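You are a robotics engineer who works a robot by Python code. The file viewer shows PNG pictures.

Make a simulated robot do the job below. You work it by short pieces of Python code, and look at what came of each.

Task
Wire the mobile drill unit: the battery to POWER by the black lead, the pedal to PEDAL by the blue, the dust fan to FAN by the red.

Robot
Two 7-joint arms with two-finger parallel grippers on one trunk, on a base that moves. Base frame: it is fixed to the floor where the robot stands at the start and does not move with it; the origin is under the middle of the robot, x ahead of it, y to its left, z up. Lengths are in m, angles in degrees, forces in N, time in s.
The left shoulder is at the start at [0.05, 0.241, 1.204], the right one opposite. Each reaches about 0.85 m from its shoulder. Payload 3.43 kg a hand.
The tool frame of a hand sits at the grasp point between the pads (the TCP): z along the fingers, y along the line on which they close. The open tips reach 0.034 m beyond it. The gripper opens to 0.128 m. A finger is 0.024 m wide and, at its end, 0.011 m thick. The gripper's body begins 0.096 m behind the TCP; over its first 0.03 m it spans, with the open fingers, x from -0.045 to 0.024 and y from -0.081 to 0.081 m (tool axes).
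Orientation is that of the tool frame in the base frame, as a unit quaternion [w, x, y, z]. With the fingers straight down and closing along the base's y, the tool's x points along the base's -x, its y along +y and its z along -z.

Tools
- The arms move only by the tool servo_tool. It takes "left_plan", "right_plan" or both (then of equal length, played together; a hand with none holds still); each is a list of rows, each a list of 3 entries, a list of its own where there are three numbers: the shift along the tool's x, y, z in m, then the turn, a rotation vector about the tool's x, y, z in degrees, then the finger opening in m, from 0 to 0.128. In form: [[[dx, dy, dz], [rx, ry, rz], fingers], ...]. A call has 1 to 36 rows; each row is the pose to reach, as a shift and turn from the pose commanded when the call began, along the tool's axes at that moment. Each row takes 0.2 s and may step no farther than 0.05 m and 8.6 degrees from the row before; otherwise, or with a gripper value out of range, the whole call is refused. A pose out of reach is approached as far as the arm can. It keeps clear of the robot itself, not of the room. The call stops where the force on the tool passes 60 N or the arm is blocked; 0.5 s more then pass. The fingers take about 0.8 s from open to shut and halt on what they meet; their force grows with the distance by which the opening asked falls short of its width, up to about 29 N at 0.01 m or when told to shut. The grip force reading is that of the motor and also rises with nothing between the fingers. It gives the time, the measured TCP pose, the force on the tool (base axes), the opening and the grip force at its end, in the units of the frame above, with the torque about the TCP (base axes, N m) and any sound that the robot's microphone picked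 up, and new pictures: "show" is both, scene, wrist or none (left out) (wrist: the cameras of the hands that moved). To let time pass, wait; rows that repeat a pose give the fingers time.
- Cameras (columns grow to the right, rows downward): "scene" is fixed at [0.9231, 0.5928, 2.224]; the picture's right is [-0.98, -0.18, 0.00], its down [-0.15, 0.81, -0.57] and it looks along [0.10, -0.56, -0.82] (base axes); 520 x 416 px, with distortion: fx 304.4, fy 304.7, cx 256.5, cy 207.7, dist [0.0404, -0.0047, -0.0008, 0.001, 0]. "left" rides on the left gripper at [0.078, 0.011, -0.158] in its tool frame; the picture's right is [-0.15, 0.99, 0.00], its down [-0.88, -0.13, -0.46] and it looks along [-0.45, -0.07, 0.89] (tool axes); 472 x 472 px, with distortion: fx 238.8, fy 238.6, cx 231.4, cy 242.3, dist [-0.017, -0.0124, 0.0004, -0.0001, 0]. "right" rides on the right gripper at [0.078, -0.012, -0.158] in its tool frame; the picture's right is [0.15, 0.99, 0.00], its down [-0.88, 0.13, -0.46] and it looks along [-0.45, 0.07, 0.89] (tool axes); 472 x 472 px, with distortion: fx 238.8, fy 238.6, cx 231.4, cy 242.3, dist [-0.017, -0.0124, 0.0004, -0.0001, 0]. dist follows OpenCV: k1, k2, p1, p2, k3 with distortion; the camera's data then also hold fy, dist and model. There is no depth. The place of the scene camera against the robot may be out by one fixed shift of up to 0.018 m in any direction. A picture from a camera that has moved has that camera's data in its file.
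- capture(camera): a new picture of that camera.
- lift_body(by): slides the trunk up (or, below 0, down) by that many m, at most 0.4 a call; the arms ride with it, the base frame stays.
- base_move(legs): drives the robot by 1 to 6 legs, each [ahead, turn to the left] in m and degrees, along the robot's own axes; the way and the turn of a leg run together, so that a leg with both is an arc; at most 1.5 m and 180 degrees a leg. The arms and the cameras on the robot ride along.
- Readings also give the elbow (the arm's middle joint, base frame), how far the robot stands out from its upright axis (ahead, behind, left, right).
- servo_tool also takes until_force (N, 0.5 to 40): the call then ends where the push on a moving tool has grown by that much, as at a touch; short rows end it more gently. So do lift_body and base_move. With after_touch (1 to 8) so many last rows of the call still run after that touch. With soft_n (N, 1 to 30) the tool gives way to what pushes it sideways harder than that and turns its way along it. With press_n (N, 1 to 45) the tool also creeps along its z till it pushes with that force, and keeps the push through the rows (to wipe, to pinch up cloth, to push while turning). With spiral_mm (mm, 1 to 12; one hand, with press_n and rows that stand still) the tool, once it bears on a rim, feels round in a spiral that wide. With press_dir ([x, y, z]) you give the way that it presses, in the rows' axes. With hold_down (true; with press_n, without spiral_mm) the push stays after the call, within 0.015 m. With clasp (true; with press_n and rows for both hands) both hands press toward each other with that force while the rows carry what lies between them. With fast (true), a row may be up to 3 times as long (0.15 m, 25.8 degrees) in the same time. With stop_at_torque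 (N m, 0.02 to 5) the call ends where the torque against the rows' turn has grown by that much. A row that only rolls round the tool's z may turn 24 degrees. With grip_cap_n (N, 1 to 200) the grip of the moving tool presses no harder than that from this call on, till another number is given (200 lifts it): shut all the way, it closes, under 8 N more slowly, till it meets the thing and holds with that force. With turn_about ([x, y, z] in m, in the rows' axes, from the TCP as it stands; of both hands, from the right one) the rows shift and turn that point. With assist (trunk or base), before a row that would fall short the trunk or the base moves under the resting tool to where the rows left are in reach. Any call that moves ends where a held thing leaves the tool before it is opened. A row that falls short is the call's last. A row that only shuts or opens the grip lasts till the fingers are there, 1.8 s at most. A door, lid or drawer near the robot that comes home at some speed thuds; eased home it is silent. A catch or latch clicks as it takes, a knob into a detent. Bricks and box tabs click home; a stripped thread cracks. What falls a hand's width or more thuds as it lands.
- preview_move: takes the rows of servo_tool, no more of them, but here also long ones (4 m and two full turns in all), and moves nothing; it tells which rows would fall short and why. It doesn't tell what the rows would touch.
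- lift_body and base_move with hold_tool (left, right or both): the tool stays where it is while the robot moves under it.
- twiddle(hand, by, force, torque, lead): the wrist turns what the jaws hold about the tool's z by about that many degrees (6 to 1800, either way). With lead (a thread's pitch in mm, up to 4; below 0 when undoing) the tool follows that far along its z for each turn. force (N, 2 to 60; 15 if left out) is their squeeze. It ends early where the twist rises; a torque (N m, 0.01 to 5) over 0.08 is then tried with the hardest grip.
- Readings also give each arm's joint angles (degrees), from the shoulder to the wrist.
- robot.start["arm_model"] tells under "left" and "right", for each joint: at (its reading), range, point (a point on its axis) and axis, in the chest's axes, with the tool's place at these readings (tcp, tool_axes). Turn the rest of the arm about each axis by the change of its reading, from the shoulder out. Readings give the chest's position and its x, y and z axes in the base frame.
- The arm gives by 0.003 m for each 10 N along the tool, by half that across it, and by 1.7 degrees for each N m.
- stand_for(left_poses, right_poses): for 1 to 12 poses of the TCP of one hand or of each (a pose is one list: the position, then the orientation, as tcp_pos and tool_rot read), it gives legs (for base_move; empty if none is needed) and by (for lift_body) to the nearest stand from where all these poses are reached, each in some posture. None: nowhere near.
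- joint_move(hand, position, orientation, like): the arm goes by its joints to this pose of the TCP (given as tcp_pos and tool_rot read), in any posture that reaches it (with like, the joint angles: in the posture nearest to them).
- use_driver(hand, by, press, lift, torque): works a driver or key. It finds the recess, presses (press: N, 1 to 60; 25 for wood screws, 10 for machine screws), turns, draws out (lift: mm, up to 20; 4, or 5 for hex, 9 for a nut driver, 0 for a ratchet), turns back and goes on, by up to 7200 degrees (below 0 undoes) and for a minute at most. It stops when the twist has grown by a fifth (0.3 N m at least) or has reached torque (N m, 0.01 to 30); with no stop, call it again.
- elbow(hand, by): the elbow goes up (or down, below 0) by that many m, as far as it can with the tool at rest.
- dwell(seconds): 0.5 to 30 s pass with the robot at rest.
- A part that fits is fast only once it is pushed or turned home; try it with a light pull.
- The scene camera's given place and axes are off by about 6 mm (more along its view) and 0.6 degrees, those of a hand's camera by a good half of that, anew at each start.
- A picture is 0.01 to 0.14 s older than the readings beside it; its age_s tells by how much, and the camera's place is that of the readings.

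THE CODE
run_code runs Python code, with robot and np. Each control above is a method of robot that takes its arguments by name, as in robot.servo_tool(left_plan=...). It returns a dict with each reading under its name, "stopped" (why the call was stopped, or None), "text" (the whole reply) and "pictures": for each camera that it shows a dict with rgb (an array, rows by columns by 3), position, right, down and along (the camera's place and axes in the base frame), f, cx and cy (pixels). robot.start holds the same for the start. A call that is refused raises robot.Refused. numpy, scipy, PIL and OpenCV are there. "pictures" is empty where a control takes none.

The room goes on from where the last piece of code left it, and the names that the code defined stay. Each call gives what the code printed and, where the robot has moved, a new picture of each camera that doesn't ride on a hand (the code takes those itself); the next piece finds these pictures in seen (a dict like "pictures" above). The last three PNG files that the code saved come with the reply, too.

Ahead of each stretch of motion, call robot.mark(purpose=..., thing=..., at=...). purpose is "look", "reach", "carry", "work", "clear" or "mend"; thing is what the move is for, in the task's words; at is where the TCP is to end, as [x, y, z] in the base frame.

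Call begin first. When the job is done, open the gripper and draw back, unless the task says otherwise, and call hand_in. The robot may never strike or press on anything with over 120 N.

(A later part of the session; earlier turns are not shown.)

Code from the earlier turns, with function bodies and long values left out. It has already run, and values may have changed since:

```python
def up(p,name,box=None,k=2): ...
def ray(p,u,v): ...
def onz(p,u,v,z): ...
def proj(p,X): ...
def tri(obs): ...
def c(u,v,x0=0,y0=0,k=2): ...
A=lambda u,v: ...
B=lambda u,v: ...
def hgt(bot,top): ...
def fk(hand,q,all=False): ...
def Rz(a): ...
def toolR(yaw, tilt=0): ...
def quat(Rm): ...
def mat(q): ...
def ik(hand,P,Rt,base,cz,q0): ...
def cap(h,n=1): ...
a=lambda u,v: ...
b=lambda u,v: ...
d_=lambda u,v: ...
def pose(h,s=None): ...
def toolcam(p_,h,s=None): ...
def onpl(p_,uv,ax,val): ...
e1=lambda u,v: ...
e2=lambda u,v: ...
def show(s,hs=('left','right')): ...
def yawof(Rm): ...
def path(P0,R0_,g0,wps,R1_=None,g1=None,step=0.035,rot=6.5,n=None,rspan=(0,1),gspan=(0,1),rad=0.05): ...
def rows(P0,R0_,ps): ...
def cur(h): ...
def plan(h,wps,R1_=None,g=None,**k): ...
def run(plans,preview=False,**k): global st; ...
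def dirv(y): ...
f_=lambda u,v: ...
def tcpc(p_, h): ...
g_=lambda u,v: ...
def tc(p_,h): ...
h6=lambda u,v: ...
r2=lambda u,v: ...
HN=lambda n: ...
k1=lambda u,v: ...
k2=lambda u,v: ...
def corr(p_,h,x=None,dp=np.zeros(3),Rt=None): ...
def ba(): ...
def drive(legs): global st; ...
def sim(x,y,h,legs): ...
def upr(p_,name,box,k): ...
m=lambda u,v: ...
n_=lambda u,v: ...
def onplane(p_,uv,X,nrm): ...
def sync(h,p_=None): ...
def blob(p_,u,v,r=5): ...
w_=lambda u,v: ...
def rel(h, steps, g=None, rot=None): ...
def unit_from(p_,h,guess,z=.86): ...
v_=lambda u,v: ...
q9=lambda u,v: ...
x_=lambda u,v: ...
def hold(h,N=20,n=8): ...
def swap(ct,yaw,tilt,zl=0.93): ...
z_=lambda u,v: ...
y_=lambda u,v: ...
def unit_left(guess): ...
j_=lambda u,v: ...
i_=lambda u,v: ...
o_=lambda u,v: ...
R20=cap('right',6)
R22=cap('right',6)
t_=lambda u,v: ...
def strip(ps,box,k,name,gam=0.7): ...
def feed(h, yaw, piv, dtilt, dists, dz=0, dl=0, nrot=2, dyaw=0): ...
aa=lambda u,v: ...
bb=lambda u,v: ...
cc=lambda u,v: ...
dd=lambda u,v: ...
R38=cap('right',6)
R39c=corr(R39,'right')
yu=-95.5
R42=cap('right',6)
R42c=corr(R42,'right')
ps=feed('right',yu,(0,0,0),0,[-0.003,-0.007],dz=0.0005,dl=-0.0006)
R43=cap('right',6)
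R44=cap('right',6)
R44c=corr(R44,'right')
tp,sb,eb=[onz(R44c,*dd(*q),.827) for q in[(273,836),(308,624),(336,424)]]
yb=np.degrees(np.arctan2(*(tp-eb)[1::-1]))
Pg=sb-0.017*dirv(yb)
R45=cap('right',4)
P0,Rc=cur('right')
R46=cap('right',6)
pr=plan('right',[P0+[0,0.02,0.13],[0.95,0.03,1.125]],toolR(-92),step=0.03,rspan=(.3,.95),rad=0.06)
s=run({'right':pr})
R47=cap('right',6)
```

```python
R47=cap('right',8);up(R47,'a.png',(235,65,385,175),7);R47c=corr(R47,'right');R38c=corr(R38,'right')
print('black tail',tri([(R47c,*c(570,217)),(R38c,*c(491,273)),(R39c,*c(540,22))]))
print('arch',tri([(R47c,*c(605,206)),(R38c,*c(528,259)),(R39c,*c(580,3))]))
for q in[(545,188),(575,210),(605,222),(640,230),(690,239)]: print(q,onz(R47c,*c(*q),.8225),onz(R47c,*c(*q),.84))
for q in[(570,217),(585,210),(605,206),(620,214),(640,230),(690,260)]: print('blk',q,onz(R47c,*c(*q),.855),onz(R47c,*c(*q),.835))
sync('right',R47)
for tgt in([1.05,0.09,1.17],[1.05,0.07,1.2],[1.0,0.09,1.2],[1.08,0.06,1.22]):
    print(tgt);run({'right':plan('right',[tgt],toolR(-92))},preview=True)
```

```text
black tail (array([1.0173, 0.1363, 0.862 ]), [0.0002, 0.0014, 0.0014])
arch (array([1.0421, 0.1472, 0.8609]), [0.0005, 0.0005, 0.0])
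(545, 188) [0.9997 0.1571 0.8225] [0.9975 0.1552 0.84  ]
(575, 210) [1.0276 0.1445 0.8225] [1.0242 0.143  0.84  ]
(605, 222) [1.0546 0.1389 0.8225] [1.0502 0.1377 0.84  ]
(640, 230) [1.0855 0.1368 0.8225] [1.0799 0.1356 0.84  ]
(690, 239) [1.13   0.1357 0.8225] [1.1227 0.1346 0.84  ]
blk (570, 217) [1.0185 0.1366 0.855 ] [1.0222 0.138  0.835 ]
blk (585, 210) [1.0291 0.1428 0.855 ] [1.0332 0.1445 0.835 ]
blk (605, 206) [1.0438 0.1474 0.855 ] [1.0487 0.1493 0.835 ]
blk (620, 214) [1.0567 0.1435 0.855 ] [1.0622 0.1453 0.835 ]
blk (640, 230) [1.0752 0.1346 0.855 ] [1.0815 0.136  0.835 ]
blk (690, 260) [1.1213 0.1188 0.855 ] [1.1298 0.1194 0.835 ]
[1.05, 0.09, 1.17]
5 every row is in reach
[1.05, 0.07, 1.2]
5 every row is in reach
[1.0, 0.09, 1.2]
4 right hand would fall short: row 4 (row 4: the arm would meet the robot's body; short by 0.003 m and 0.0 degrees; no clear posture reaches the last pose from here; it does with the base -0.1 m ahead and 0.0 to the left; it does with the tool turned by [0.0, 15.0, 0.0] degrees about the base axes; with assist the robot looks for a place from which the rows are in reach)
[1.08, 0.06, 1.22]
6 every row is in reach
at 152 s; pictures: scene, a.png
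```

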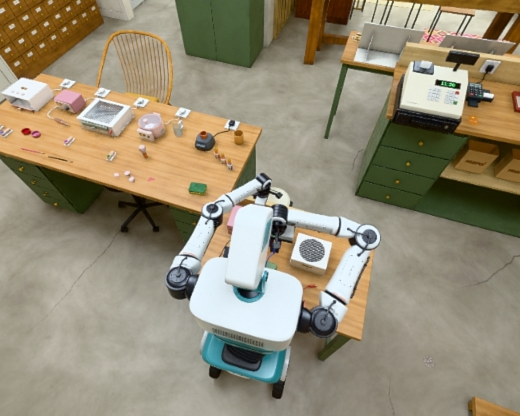

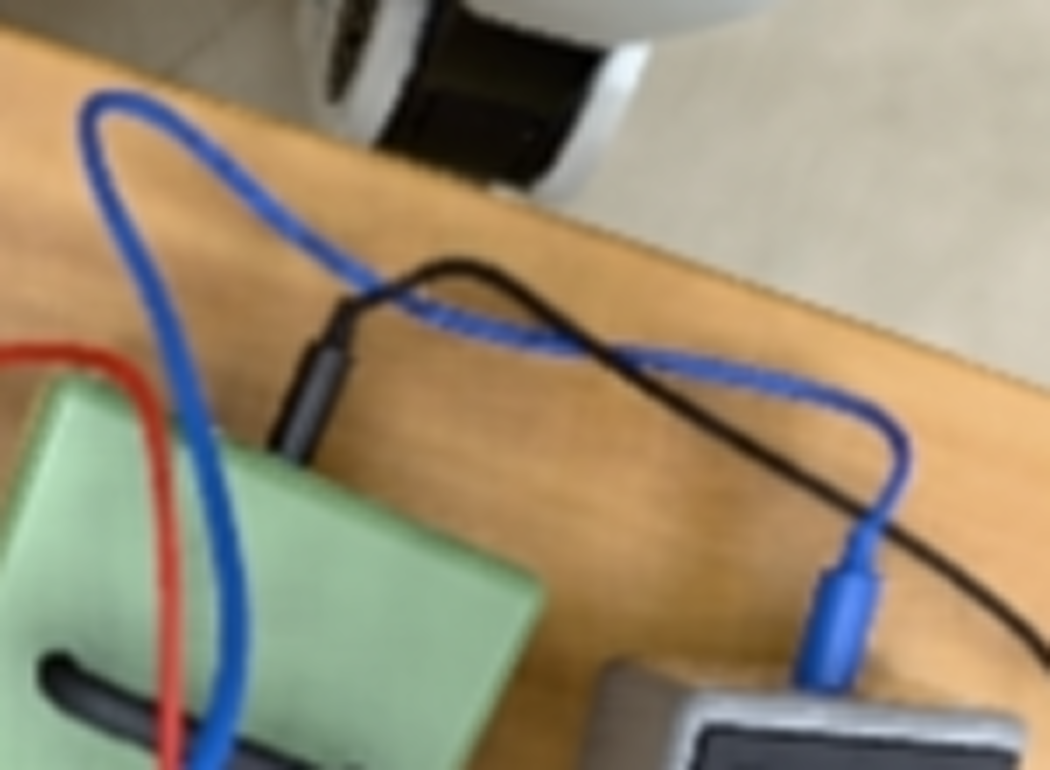

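```python
pr=plan('right',[[1.0,0.075,1.18],[1.11,0.085,1.215]],toolR(-94),step=0.025)
run({'right':pr},preview=True)
s=run({'right':pr})
R48=cap('right',6);up(R48,'r.png');up(R48,'a.png',(150,80,330,250),6);print(tcpc(R48,'right')[0])
```

```text
10 every row is in reach
stopped: None t 155.1
right [1.11, 0.0849, 1.2165] yaw -93.8 [0.001, 0.73, 0.683, 0.001] F [-0.5, -0.2, -0.2] T [0.04, 0.0, 0.0] w 0.0129 g 28.6 q [122.6, -10.2, -74.9, 86.1, -58.2, 99.3, -77.7]
["right joints allow a turn about the tool's z of: [100.0, -100.0]", 'robot x, y, heading: [1.0051, 0.3433, -95.1]']
[1.1086 0.0845 1.2154]
at 155 s; pictures: scene, r.png, a.png
```

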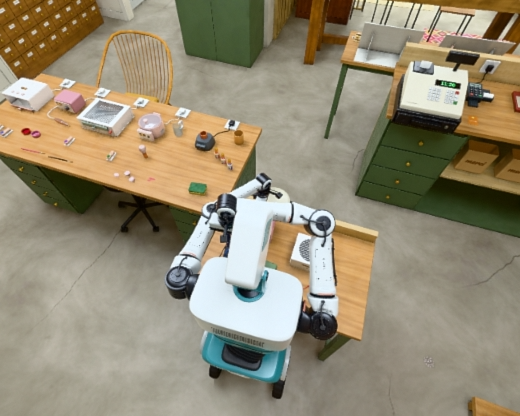

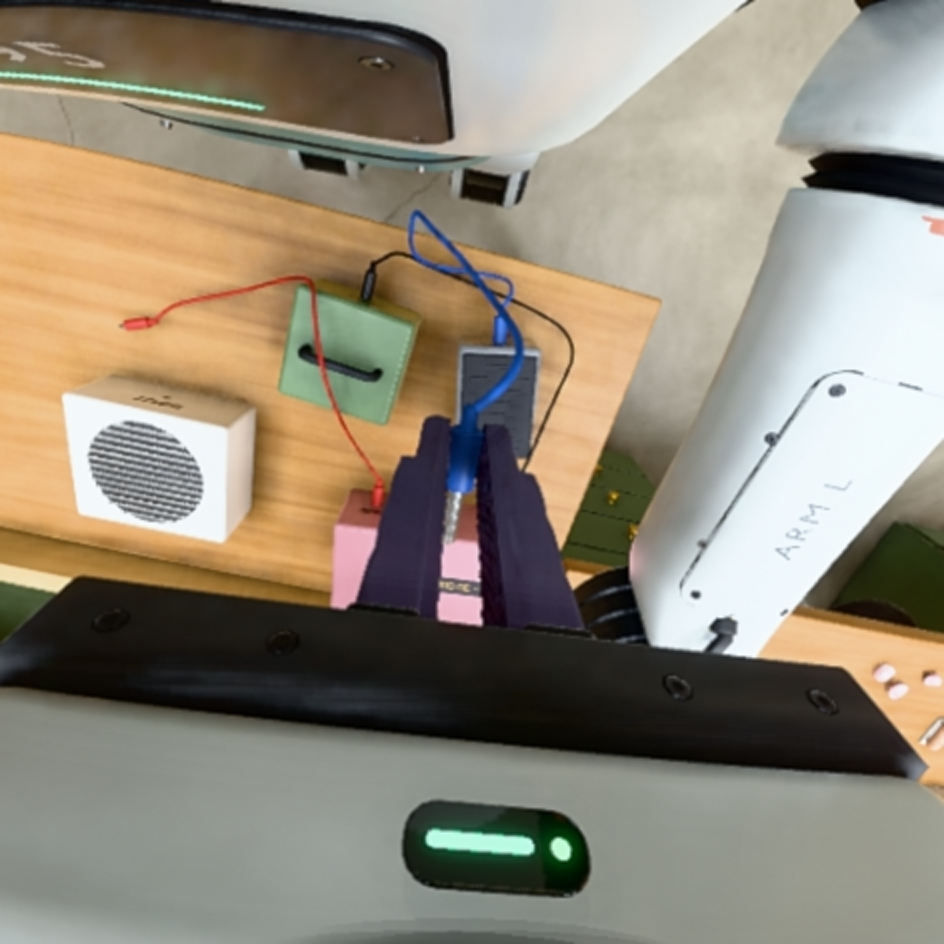

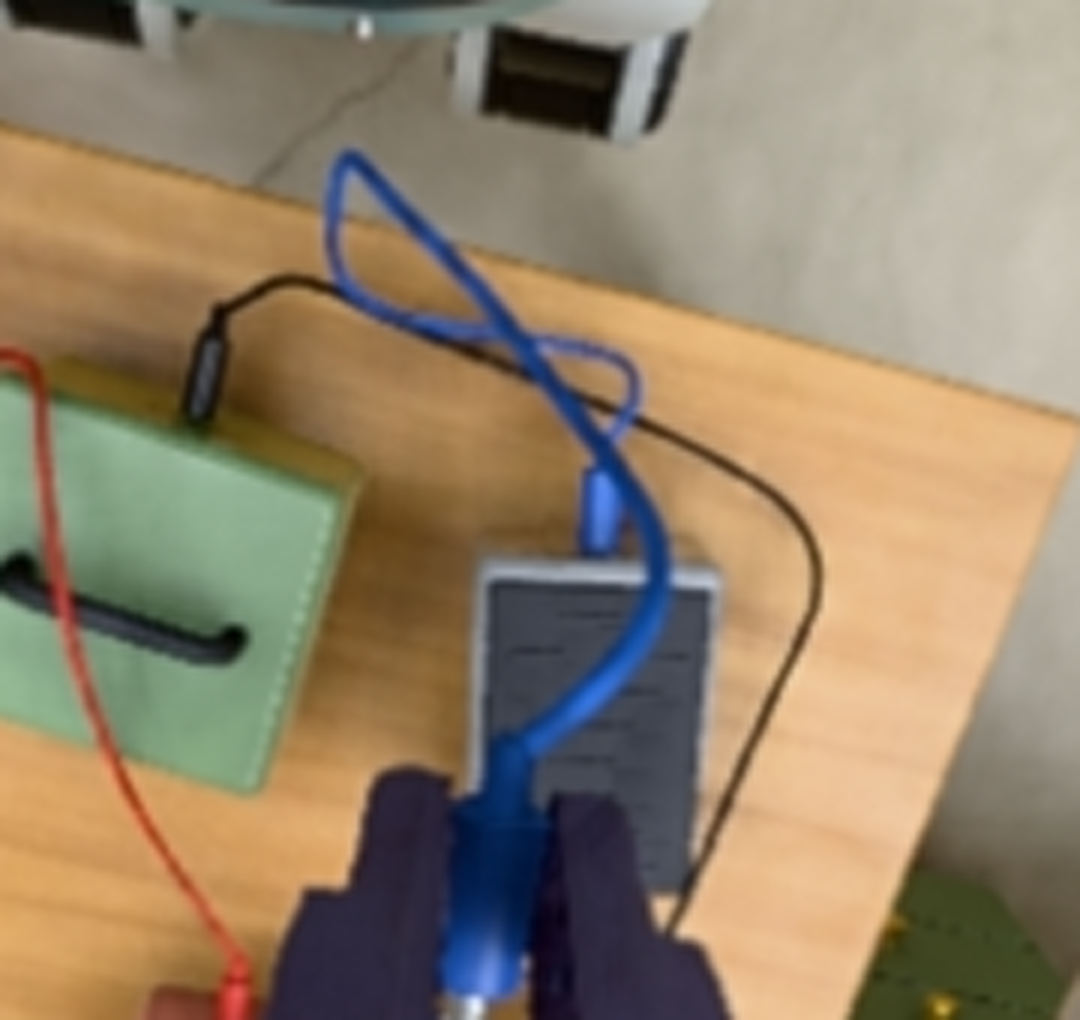

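```python
R43c=corr(R43,'right');up(R43,'r.png')
UP=onz(R43c,*blob(R43,*proj(R43c,[1.099,-0.142,.86])[0],5),.86);print(UP)
L29=cap('left',6);L29c=corr(L29,'left');up(L29,'l.png')
sync('right',R48);sync('left',L29)
yu=-94.0
def both(xl,tilt,fwd=0.0):
    Pp=UP-(0.0465+0.012-fwd)*dirv(yu)+[0,0,0.028]
    pr=plan('right',[[1.09,0.0,1.12],[1.10,-0.08,1.0],Pp],toolR(yu),step=0.032,rad=0.05)
    Rt=toolR(-4,tilt);tip=np.array([xl,-0.2785-(xl-1.05)*0.07-0.003,0.876])
    pl=plan('left',[tip-Rt@[0,0,.034]],Rt,n=7)
    return {'left':pl,'right':pr}
for xl,tilt in[(1.05,0),(1.09,0),(1.09,-15),(1.09,-25)]:
    for fwd in(0,0.05):
        print(xl,tilt,fwd);run(both(xl,tilt,fwd),preview=True)
```

```text
[ 1.0964 -0.1406  0.86  ]
1.05 0 0
15 right hand would fall short: row 8, 9, 10, 11, 12, 13, 14, 15 (row 8: the arm would meet the other arm; short by 0.028 m and 0.0 degrees; another posture of the arm reaches the last pose; with assist the robot looks for a place from which the rows are in reach)
1.05 0 0.05
15 right hand would fall short: row 8, 9, 10, 11, 12, 13, 14, 15 (row 8: the arm would meet the other arm; short by 0.029 m and 0.0 degrees; no clear posture reaches the last pose from here; it does with the base 0.1 m ahead and 0.0 to the left; it does with the tool turned by [-1.0, -15.0, 0.0] degrees about the base axes; with assist the robot looks for a place from which the rows are in reach)
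1.09 0 0
15 every row is in reach
1.09 0 0.05
15 every row is in reach
1.09 -15 0
15 every row is in reach
1.09 -15 0.05
15 every row is in reach
1.09 -25 0
15 every row is in reach
1.09 -25 0.05
15 every row is in reach
at 155 s; pictures: scene, r.png, l.png
```

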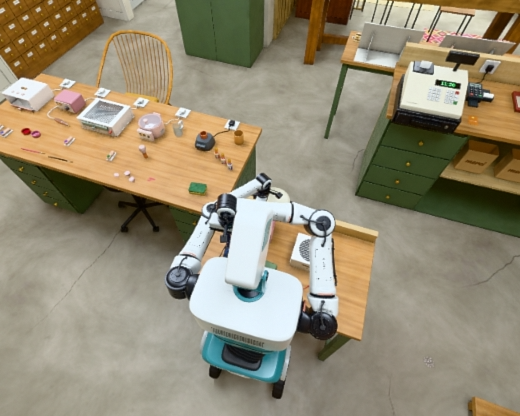

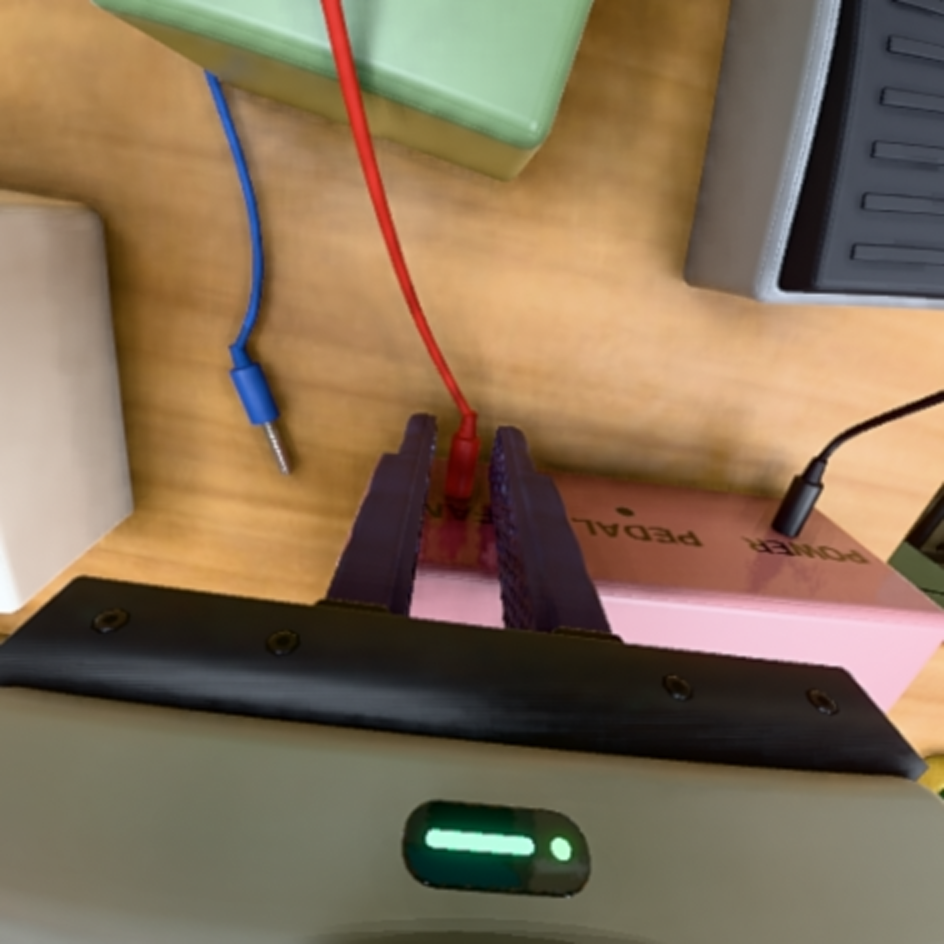

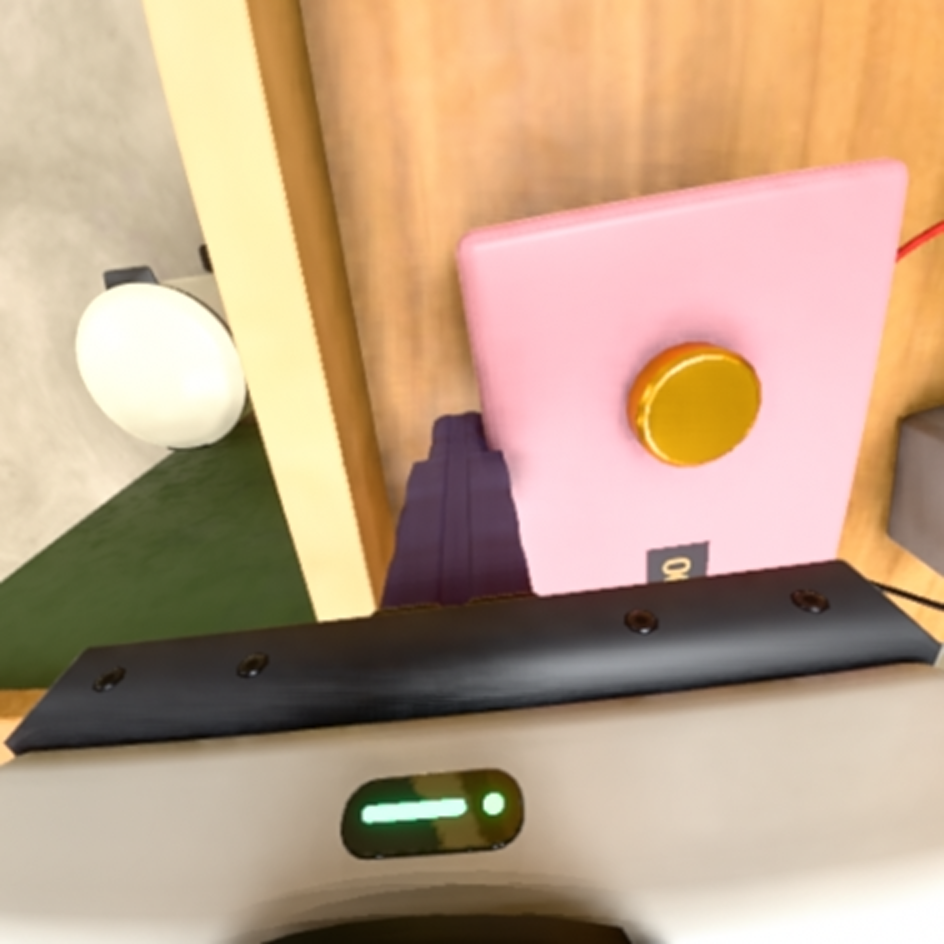

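```python
S0=cap('scene',3); Rr=cap('right',3); Ll=cap('left',3)
up(S0,'a.png',(130,60,390,260),4); up(Rr,'b.png'); up(Ll,'c.png')
run(both(1.09,0),preview=True)
```

```text
15 every row is in reach
at 155 s; pictures: scene, a.png, b.png, c.png
```

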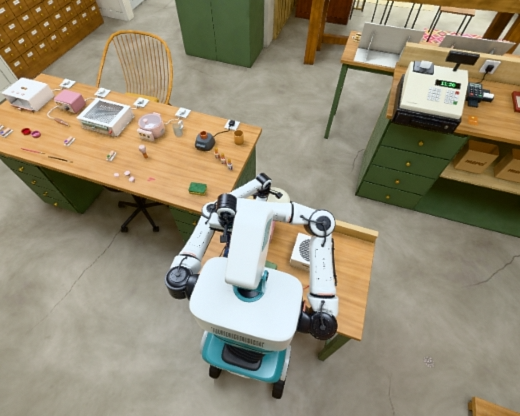

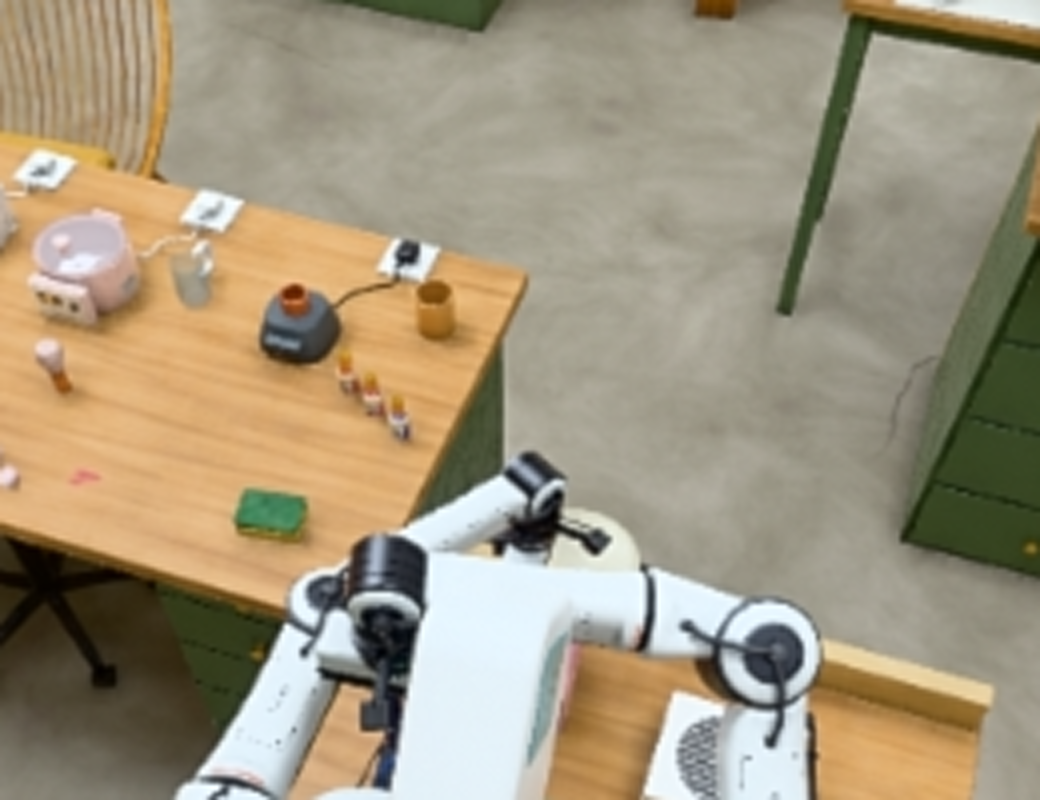

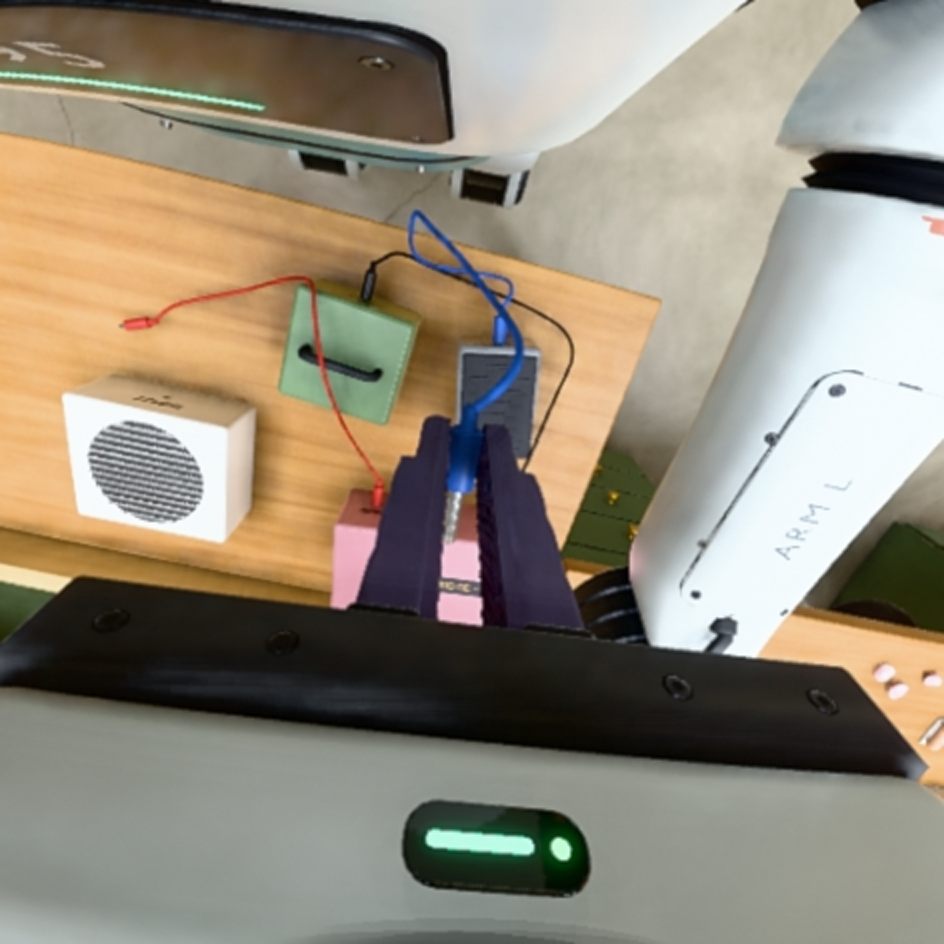

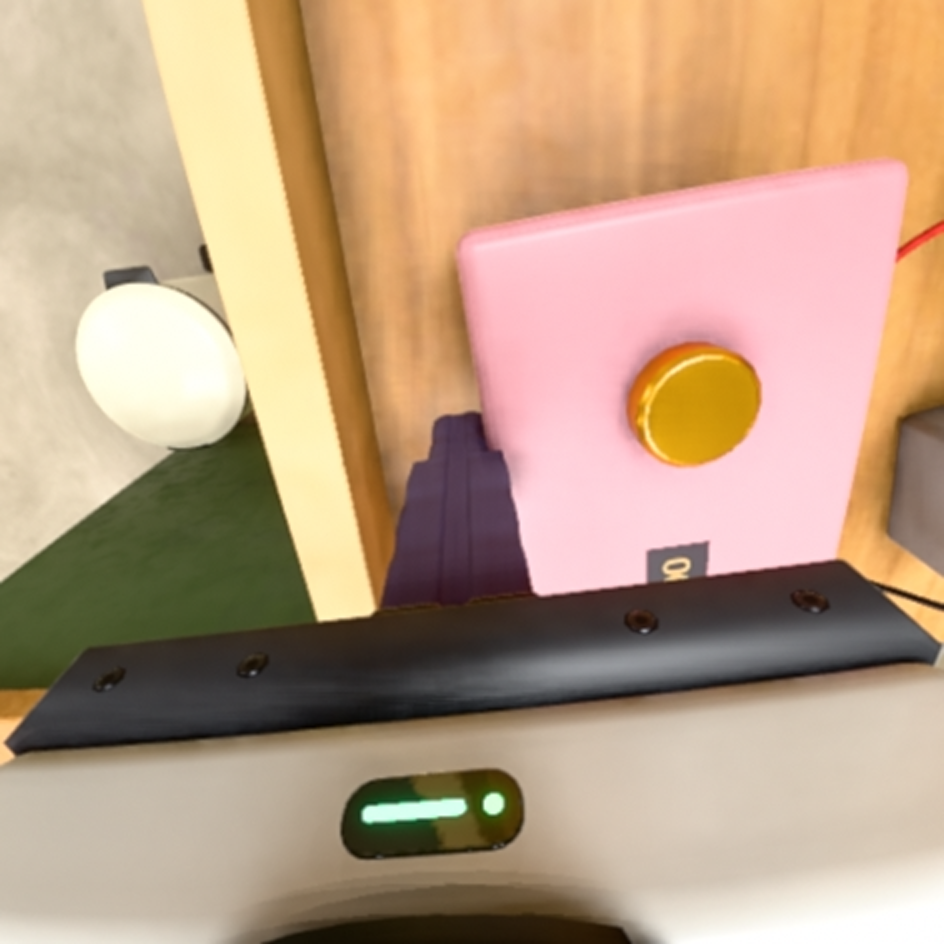

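```python
pl_=both(1.09,0)
robot.mark(purpose='carry',thing='blue lead plug to PEDAL',at=[float(v) for v in pl_['right'][-1][0]])
s=run(pl_)
R48=cap('right',3); L48=cap('left',2)
up(R48,'a.png'); up(R48,'b.png',(180,170,290,330),6); up(L48,'c.png')
pc=corr(R48,'right'); print(proj(pc,UP), tcpc(R48,'right')[0])
```

```text
stopped: None t 158.5
left [1.0902, -0.2831, 0.9101] yaw -4.5 [0.0, 0.039, 0.999, 0.0] F [-0.8, -0.6, -1.6] T [0.01, -0.02, 0.01] w 0.0 g 20.4 q [83.3, 9.9, -93.2, 41.9, -91.3, 82.1, -57.5]
right [1.1001, -0.0818, 0.8876] yaw -93.6 [0.0, 0.729, 0.684, 0.001] F [0.0, 0.2, 0.7] T [0.0, 0.01, 0.01] w 0.0129 g 28.4 q [87.0, -12.9, -106.4, 67.2, -86.6, 74.4, -101.0]
["left joints allow a turn about the tool's z of: [110.0, -230.0]", "right joints allow a turn about the tool's z of: [270.0, -70.0]", 'robot x, y, heading: [1.0051, 0.3433, -95.1]']
[[220.7671 281.2726]] [ 1.1013 -0.0831  0.8877]
at 159 s; pictures: scene, a.png, b.png, c.png
```

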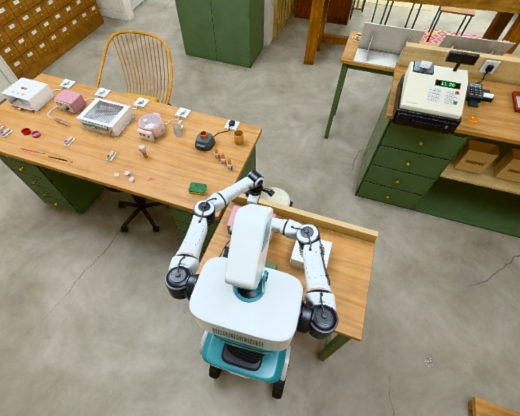

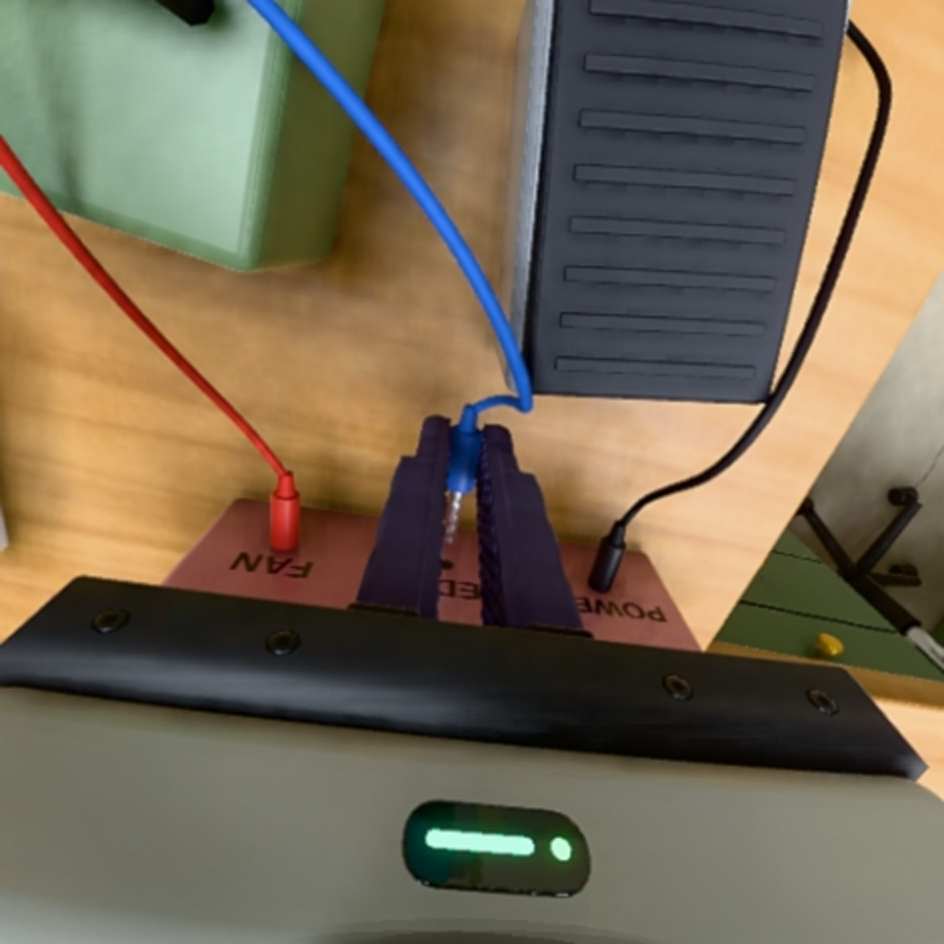

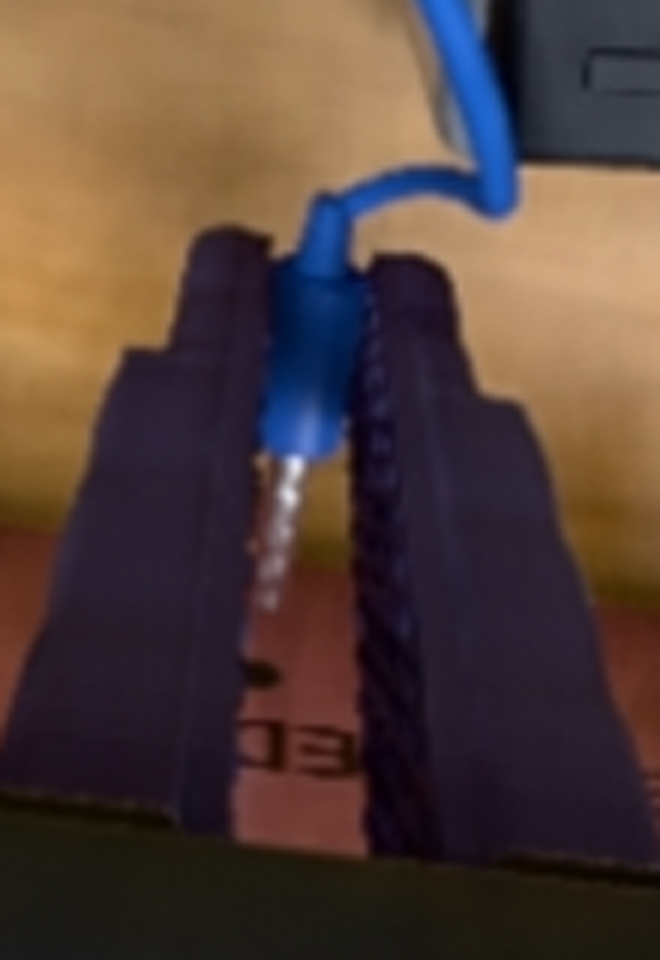

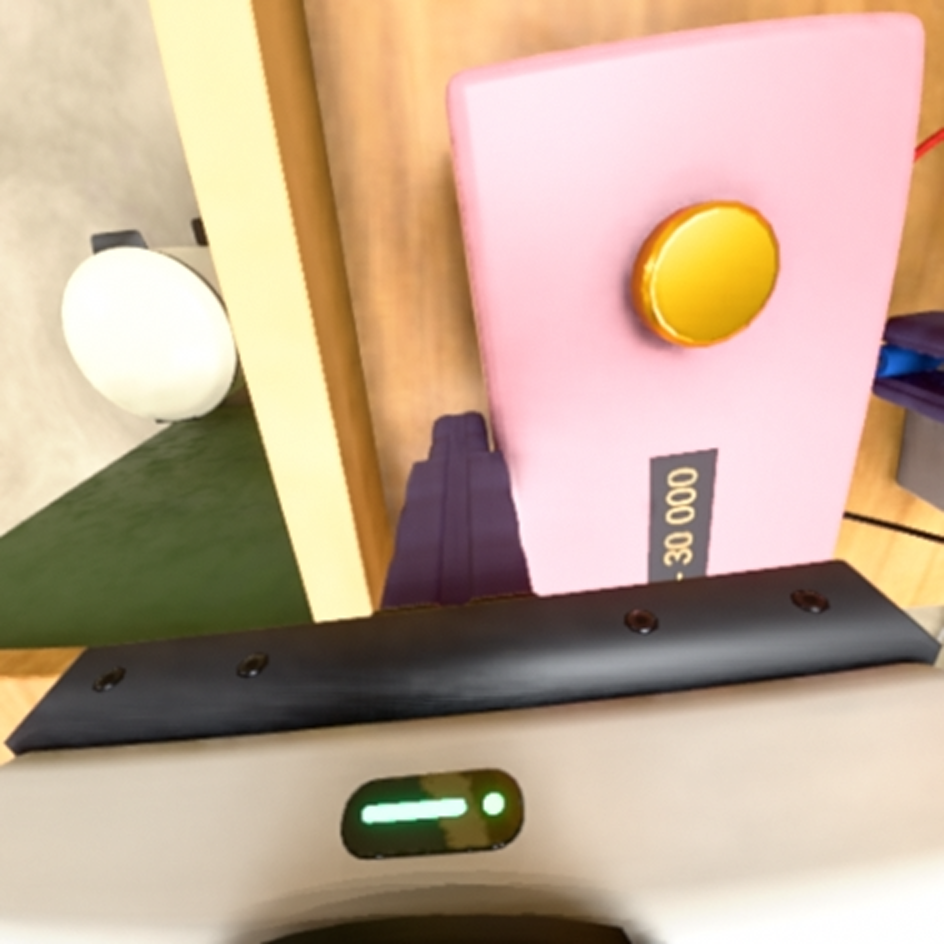

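```python
R48=cap('right',8); pc=corr(R48,'right')
strip([R46,R48],(210,230,244,296),14,'a.png')
P,Rt=tcpc(R48,'right')
for x in (-0.0165,-0.03,-0.0465,-0.055,-0.0585,-0.062):
    X=P+Rt@np.array([x,0,0.028]); print(x,X,proj(pc,X))
```

```text
-0.0165 [ 1.1003 -0.0997  0.8598] [[228.4923 242.7558]]
-0.03 [ 1.0994 -0.1131  0.8598] [[226.2819 256.1956]]
-0.0465 [ 1.0984 -0.1296  0.8599] [[223.7465 271.614 ]]
-0.055 [ 1.0979 -0.1381  0.8599] [[222.5064 279.1555]]
-0.0585 [ 1.0976 -0.1416  0.8599] [[222.0082 282.1858]]
-0.062 [ 1.0974 -0.1451  0.8599] [[221.517  285.1735]]
at 159 s; pictures: a.png
```

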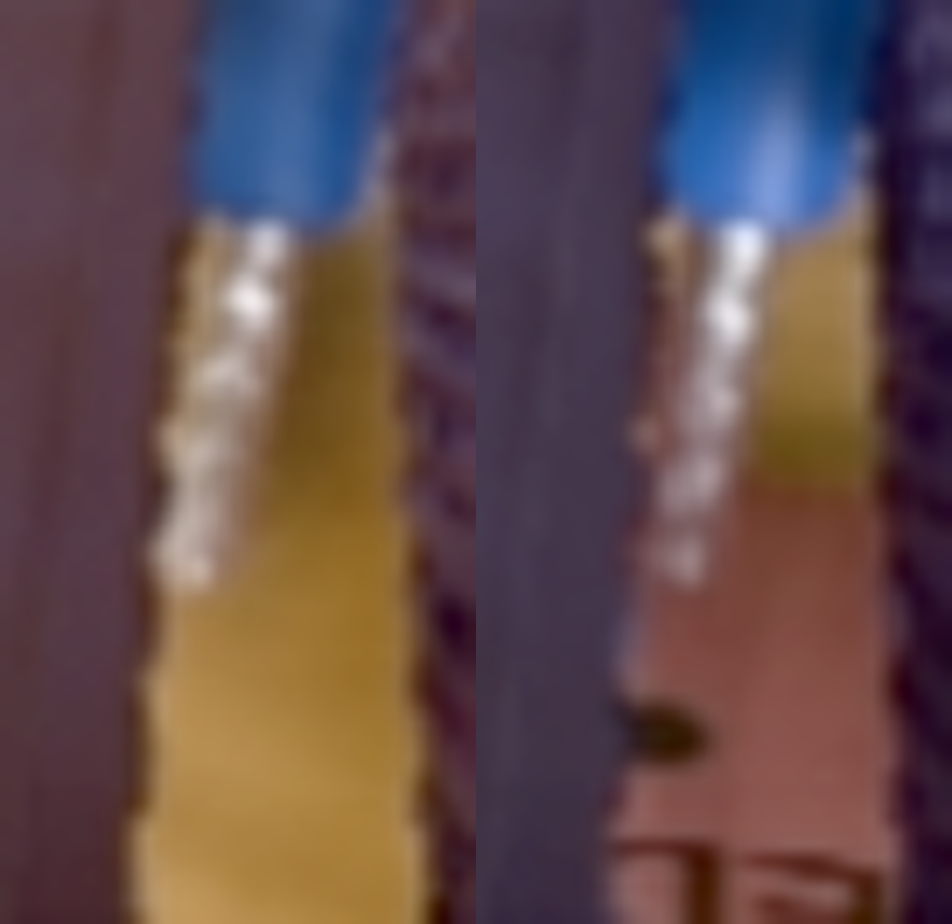

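```python
P0,Rc=cur('right'); yw=yawof(Rc); print(P0,yw)
pr=feed('right',-94,[-0.0465,0,0.028],0,[0.004,0.008,0.011,0.014,0.017,0.020,0.023])
PL,RL=cur('left')
pl=[(PL+np.array([0,0.002*min(1,(i+1)/2),0]),RL,0.0) for i in range(len(pr))]
robot.mark(purpose='work',thing='blue lead plug into PEDAL',at=[float(v) for v in P0+dirv(-94)*0.042])
s=run({'right':pr,'left':pl},until_force=5)
R49=cap('right',6)
strip([R48,R49],(206,198,250,296),9,'a.png'); up(R49,'b.png')
print(tcpc(R49,'right')[0])
```

```text
[ 1.1005 -0.0822  0.888 ] -94.0
stopped: None t 160.4
right [1.1003, -0.1042, 0.8883] yaw -93.9 [-0.001, 0.731, 0.683, 0.001] F [2.7, 0.3, 0.1] T [0.08, -0.04, 0.11] w 0.0129 g 29.5 q [86.1, -14.4, -105.9, 60.3, -85.7, 75.3, -106.3]
left [1.0903, -0.2813, 0.91] yaw -4.5 [0.0, 0.039, 0.999, 0.0] F [0.1, -1.3, -0.1] T [-0.01, 0.0, 0.01] w 0.0 g 20.5 q [83.3, 10.5, -93.2, 43.1, -91.3, 82.1, -56.8]
["left joints allow a turn about the tool's z of: [110.0, -230.0]", "right joints allow a turn about the tool's z of: [280.0, -60.0]", 'robot x, y, heading: [1.0051, 0.3433, -95.1]']
[ 1.1012 -0.1048  0.888 ]
at 160 s; pictures: scene, a.png, b.png
```

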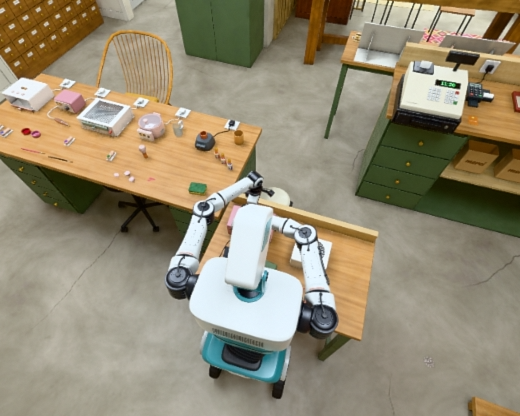

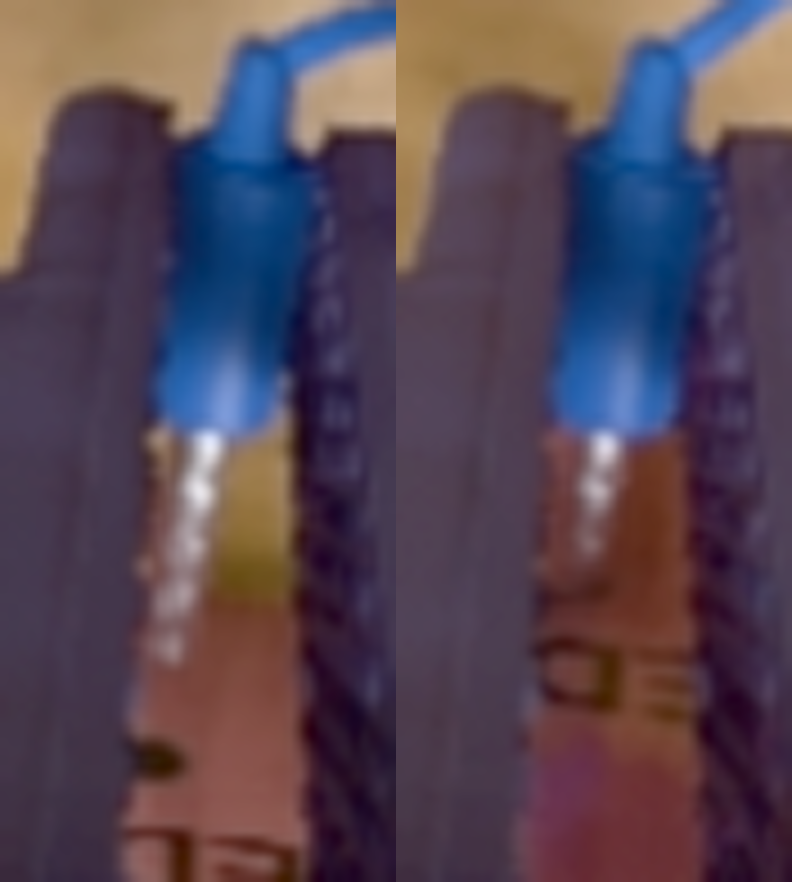

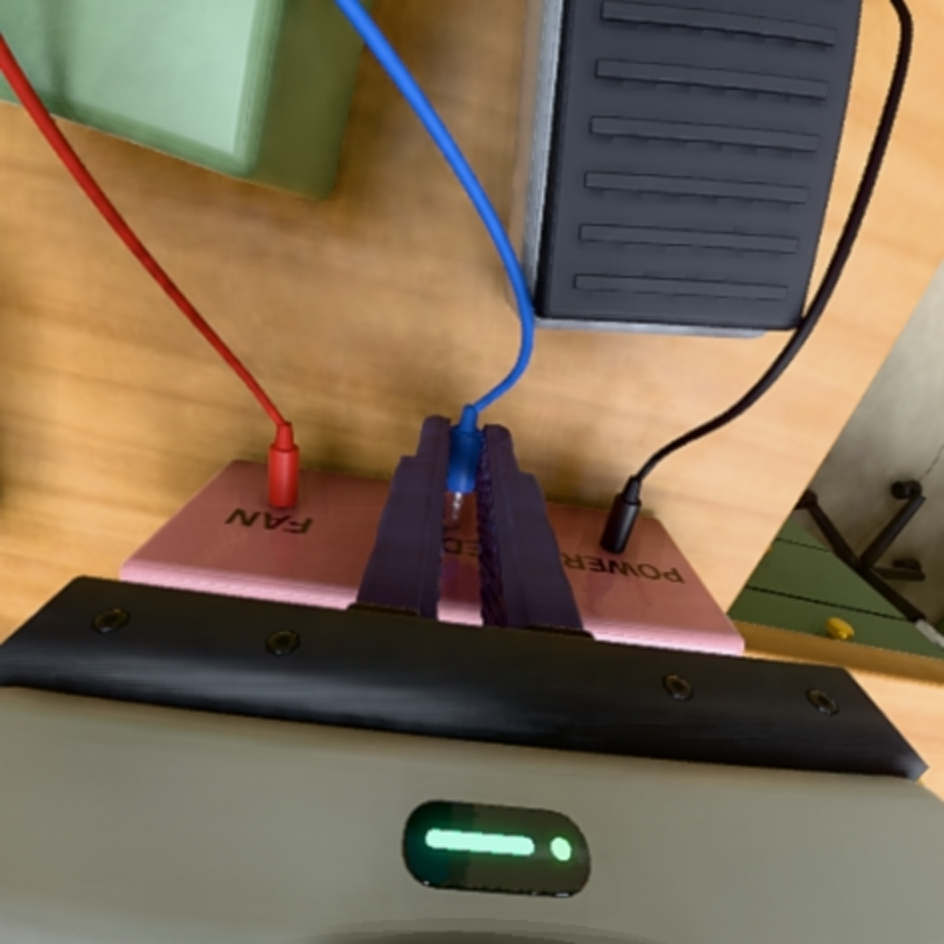

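```python
pr=feed('right',-94,[-0.0465,0,0.028],0,[0.003,0.007,0.011,0.015,0.018,0.021,0.0235,0.026,0.028,0.030],dl=0.0015)
s=run({'right':pr},until_force=13)
print(s['left_wrist_force'],s['left_tcp_pos'])
R50=cap('right',6)
strip([R49,R50],(206,198,250,296),9,'a.png'); up(R50,'b.png')
print(tcpc(R50,'right')[0])
```

```text
stopped: None t 162.6
right [1.0998, -0.1274, 0.8879] yaw -94.1 [-0.009, 0.732, 0.682, 0.003] F [-0.7, 11.7, -1.4] T [0.31, -0.01, -0.06] w 0.0129 g 28.9 q [84.8, -17.5, -105.2, 50.2, -84.3, 77.2, -113.1]
["right joints allow a turn about the tool's z of: [120.0, -50.0]", 'robot x, y, heading: [1.0051, 0.3433, -95.1]', 'heard: snap']
[-1.2, -8.4, -3.3] [1.0907, -0.2836, 0.9103]
[ 1.1003 -0.1284  0.889 ]
at 163 s; pictures: scene, a.png, b.png
```

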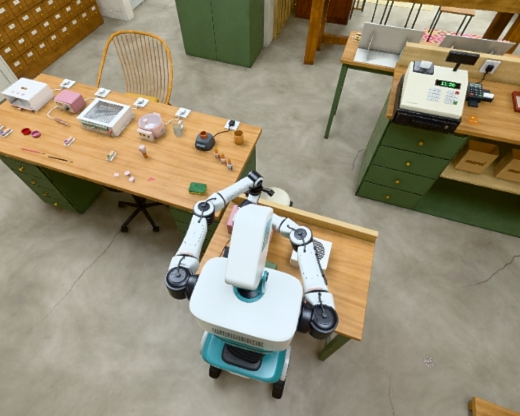

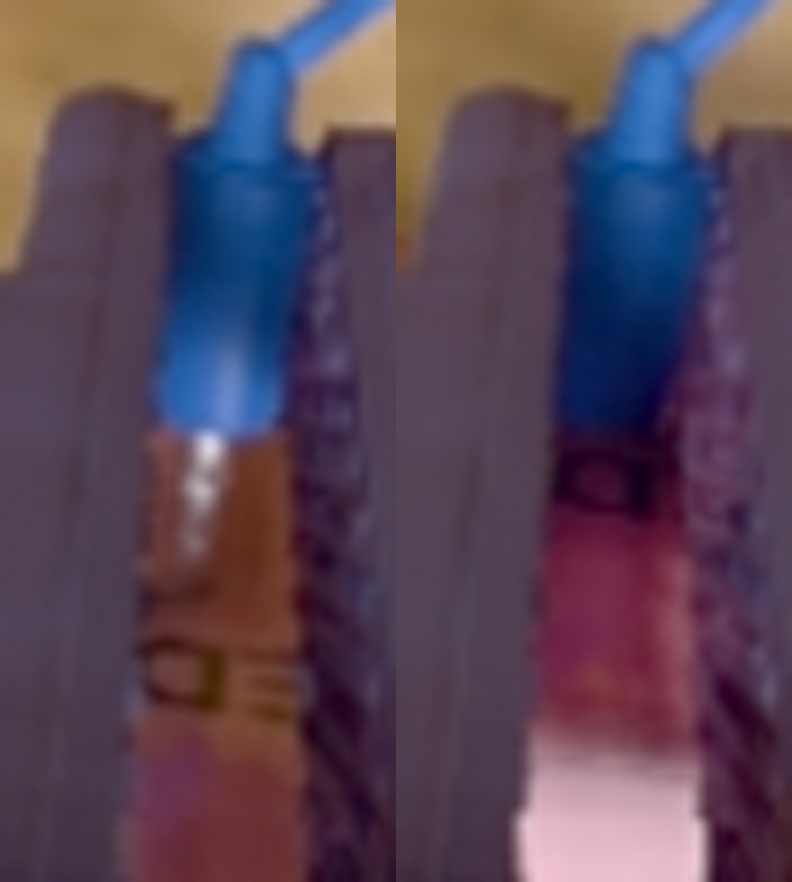

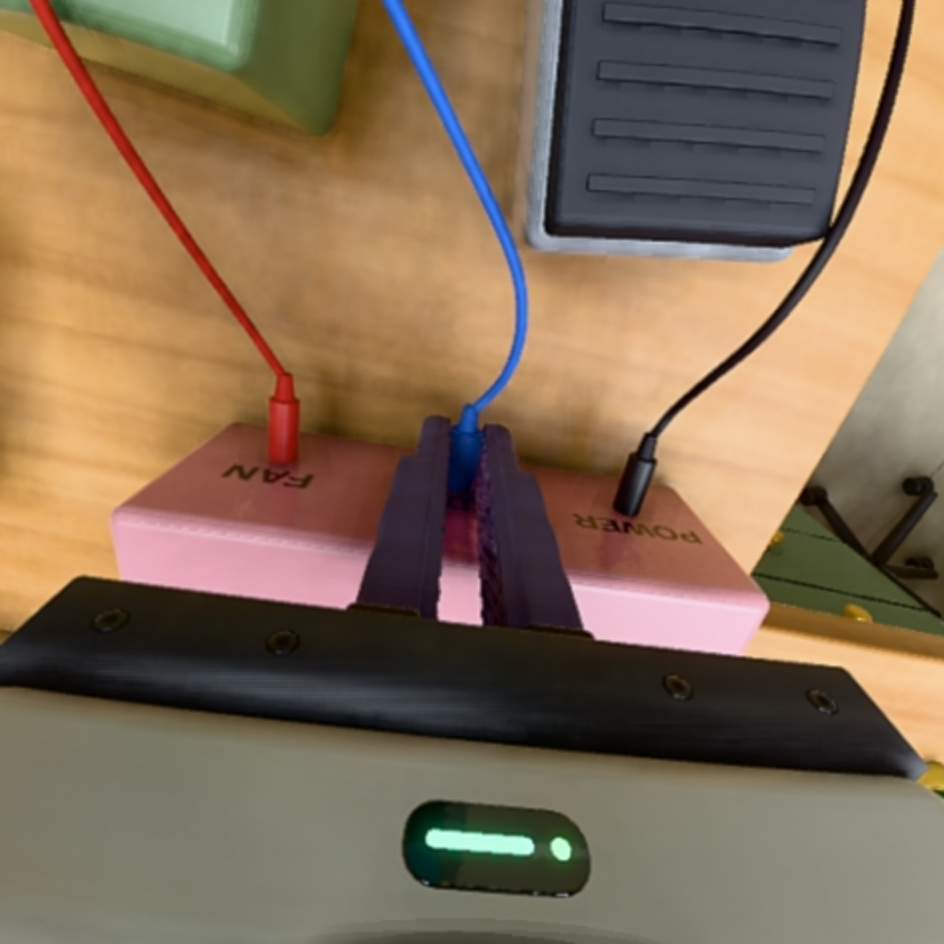

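```python
print(s['text'])
up(Rr,'a.png',(20,130,170,280),6)
up(Rr,'b.png',(100,30,340,170),4)
pc=corr(Rr,'right')
for u,v in [(0,132),(330,200),(660,298)]:
    print(onz(pc,*c(u,v),0.82))
```

```text
clock: 162.6
left_tcp_pos: [1.0907, -0.2836, 0.9103]
left_tool_rot: [-0.001, 0.038, 0.999, -0.004]
left_wrist_force: [-1.2, -8.4, -3.3]
left_wrist_torque: [0.0, 0.0, 0.04]
left_gripper_width: 0.0
left_finger_force: 20.6
left_joint angles: [83.3, 10.3, -93.2, 42.5, -91.4, 81.9, -57.1]
left_elbow: [1.2521, -0.0339, 1.1878]
right_tcp_pos: [1.0998, -0.1274, 0.8879]
right_tool_rot: [-0.009, 0.732, 0.682, 0.003]
right_wrist_force: [-0.7, 11.7, -1.4]
right_wrist_torque: [0.31, -0.01, -0.06]
right_gripper_width: 0.0129
right_finger_force: 28.9
right_joint angles: [84.8, -17.5, -105.2, 50.2, -84.3, 77.2, -113.1]
right_elbow: [0.8503, 0.0176, 1.195]
right joints allow a turn about the tool's z of: [120.0, -50.0]
trunk travel left (down, up): [-0.396, 0.005]
robot x, y, heading: [1.0051, 0.3433, -95.1]
stands out: [0.684, 0.28, 0.34, 0.305]
chest position: [1.0066, 0.3448, 1.2247]
chest axes: [[-0.0826, -0.9966, 0.0003], [0.9966, -0.0826, 0.0002], [-0.0001, 0.0003, 1.0]]
heard: snap
[0.6343 0.232  0.82  ]
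[0.9641 0.1891 0.82  ]
[1.317  0.1275 0.82  ]
at 163 s; pictures: a.png, b.png
```

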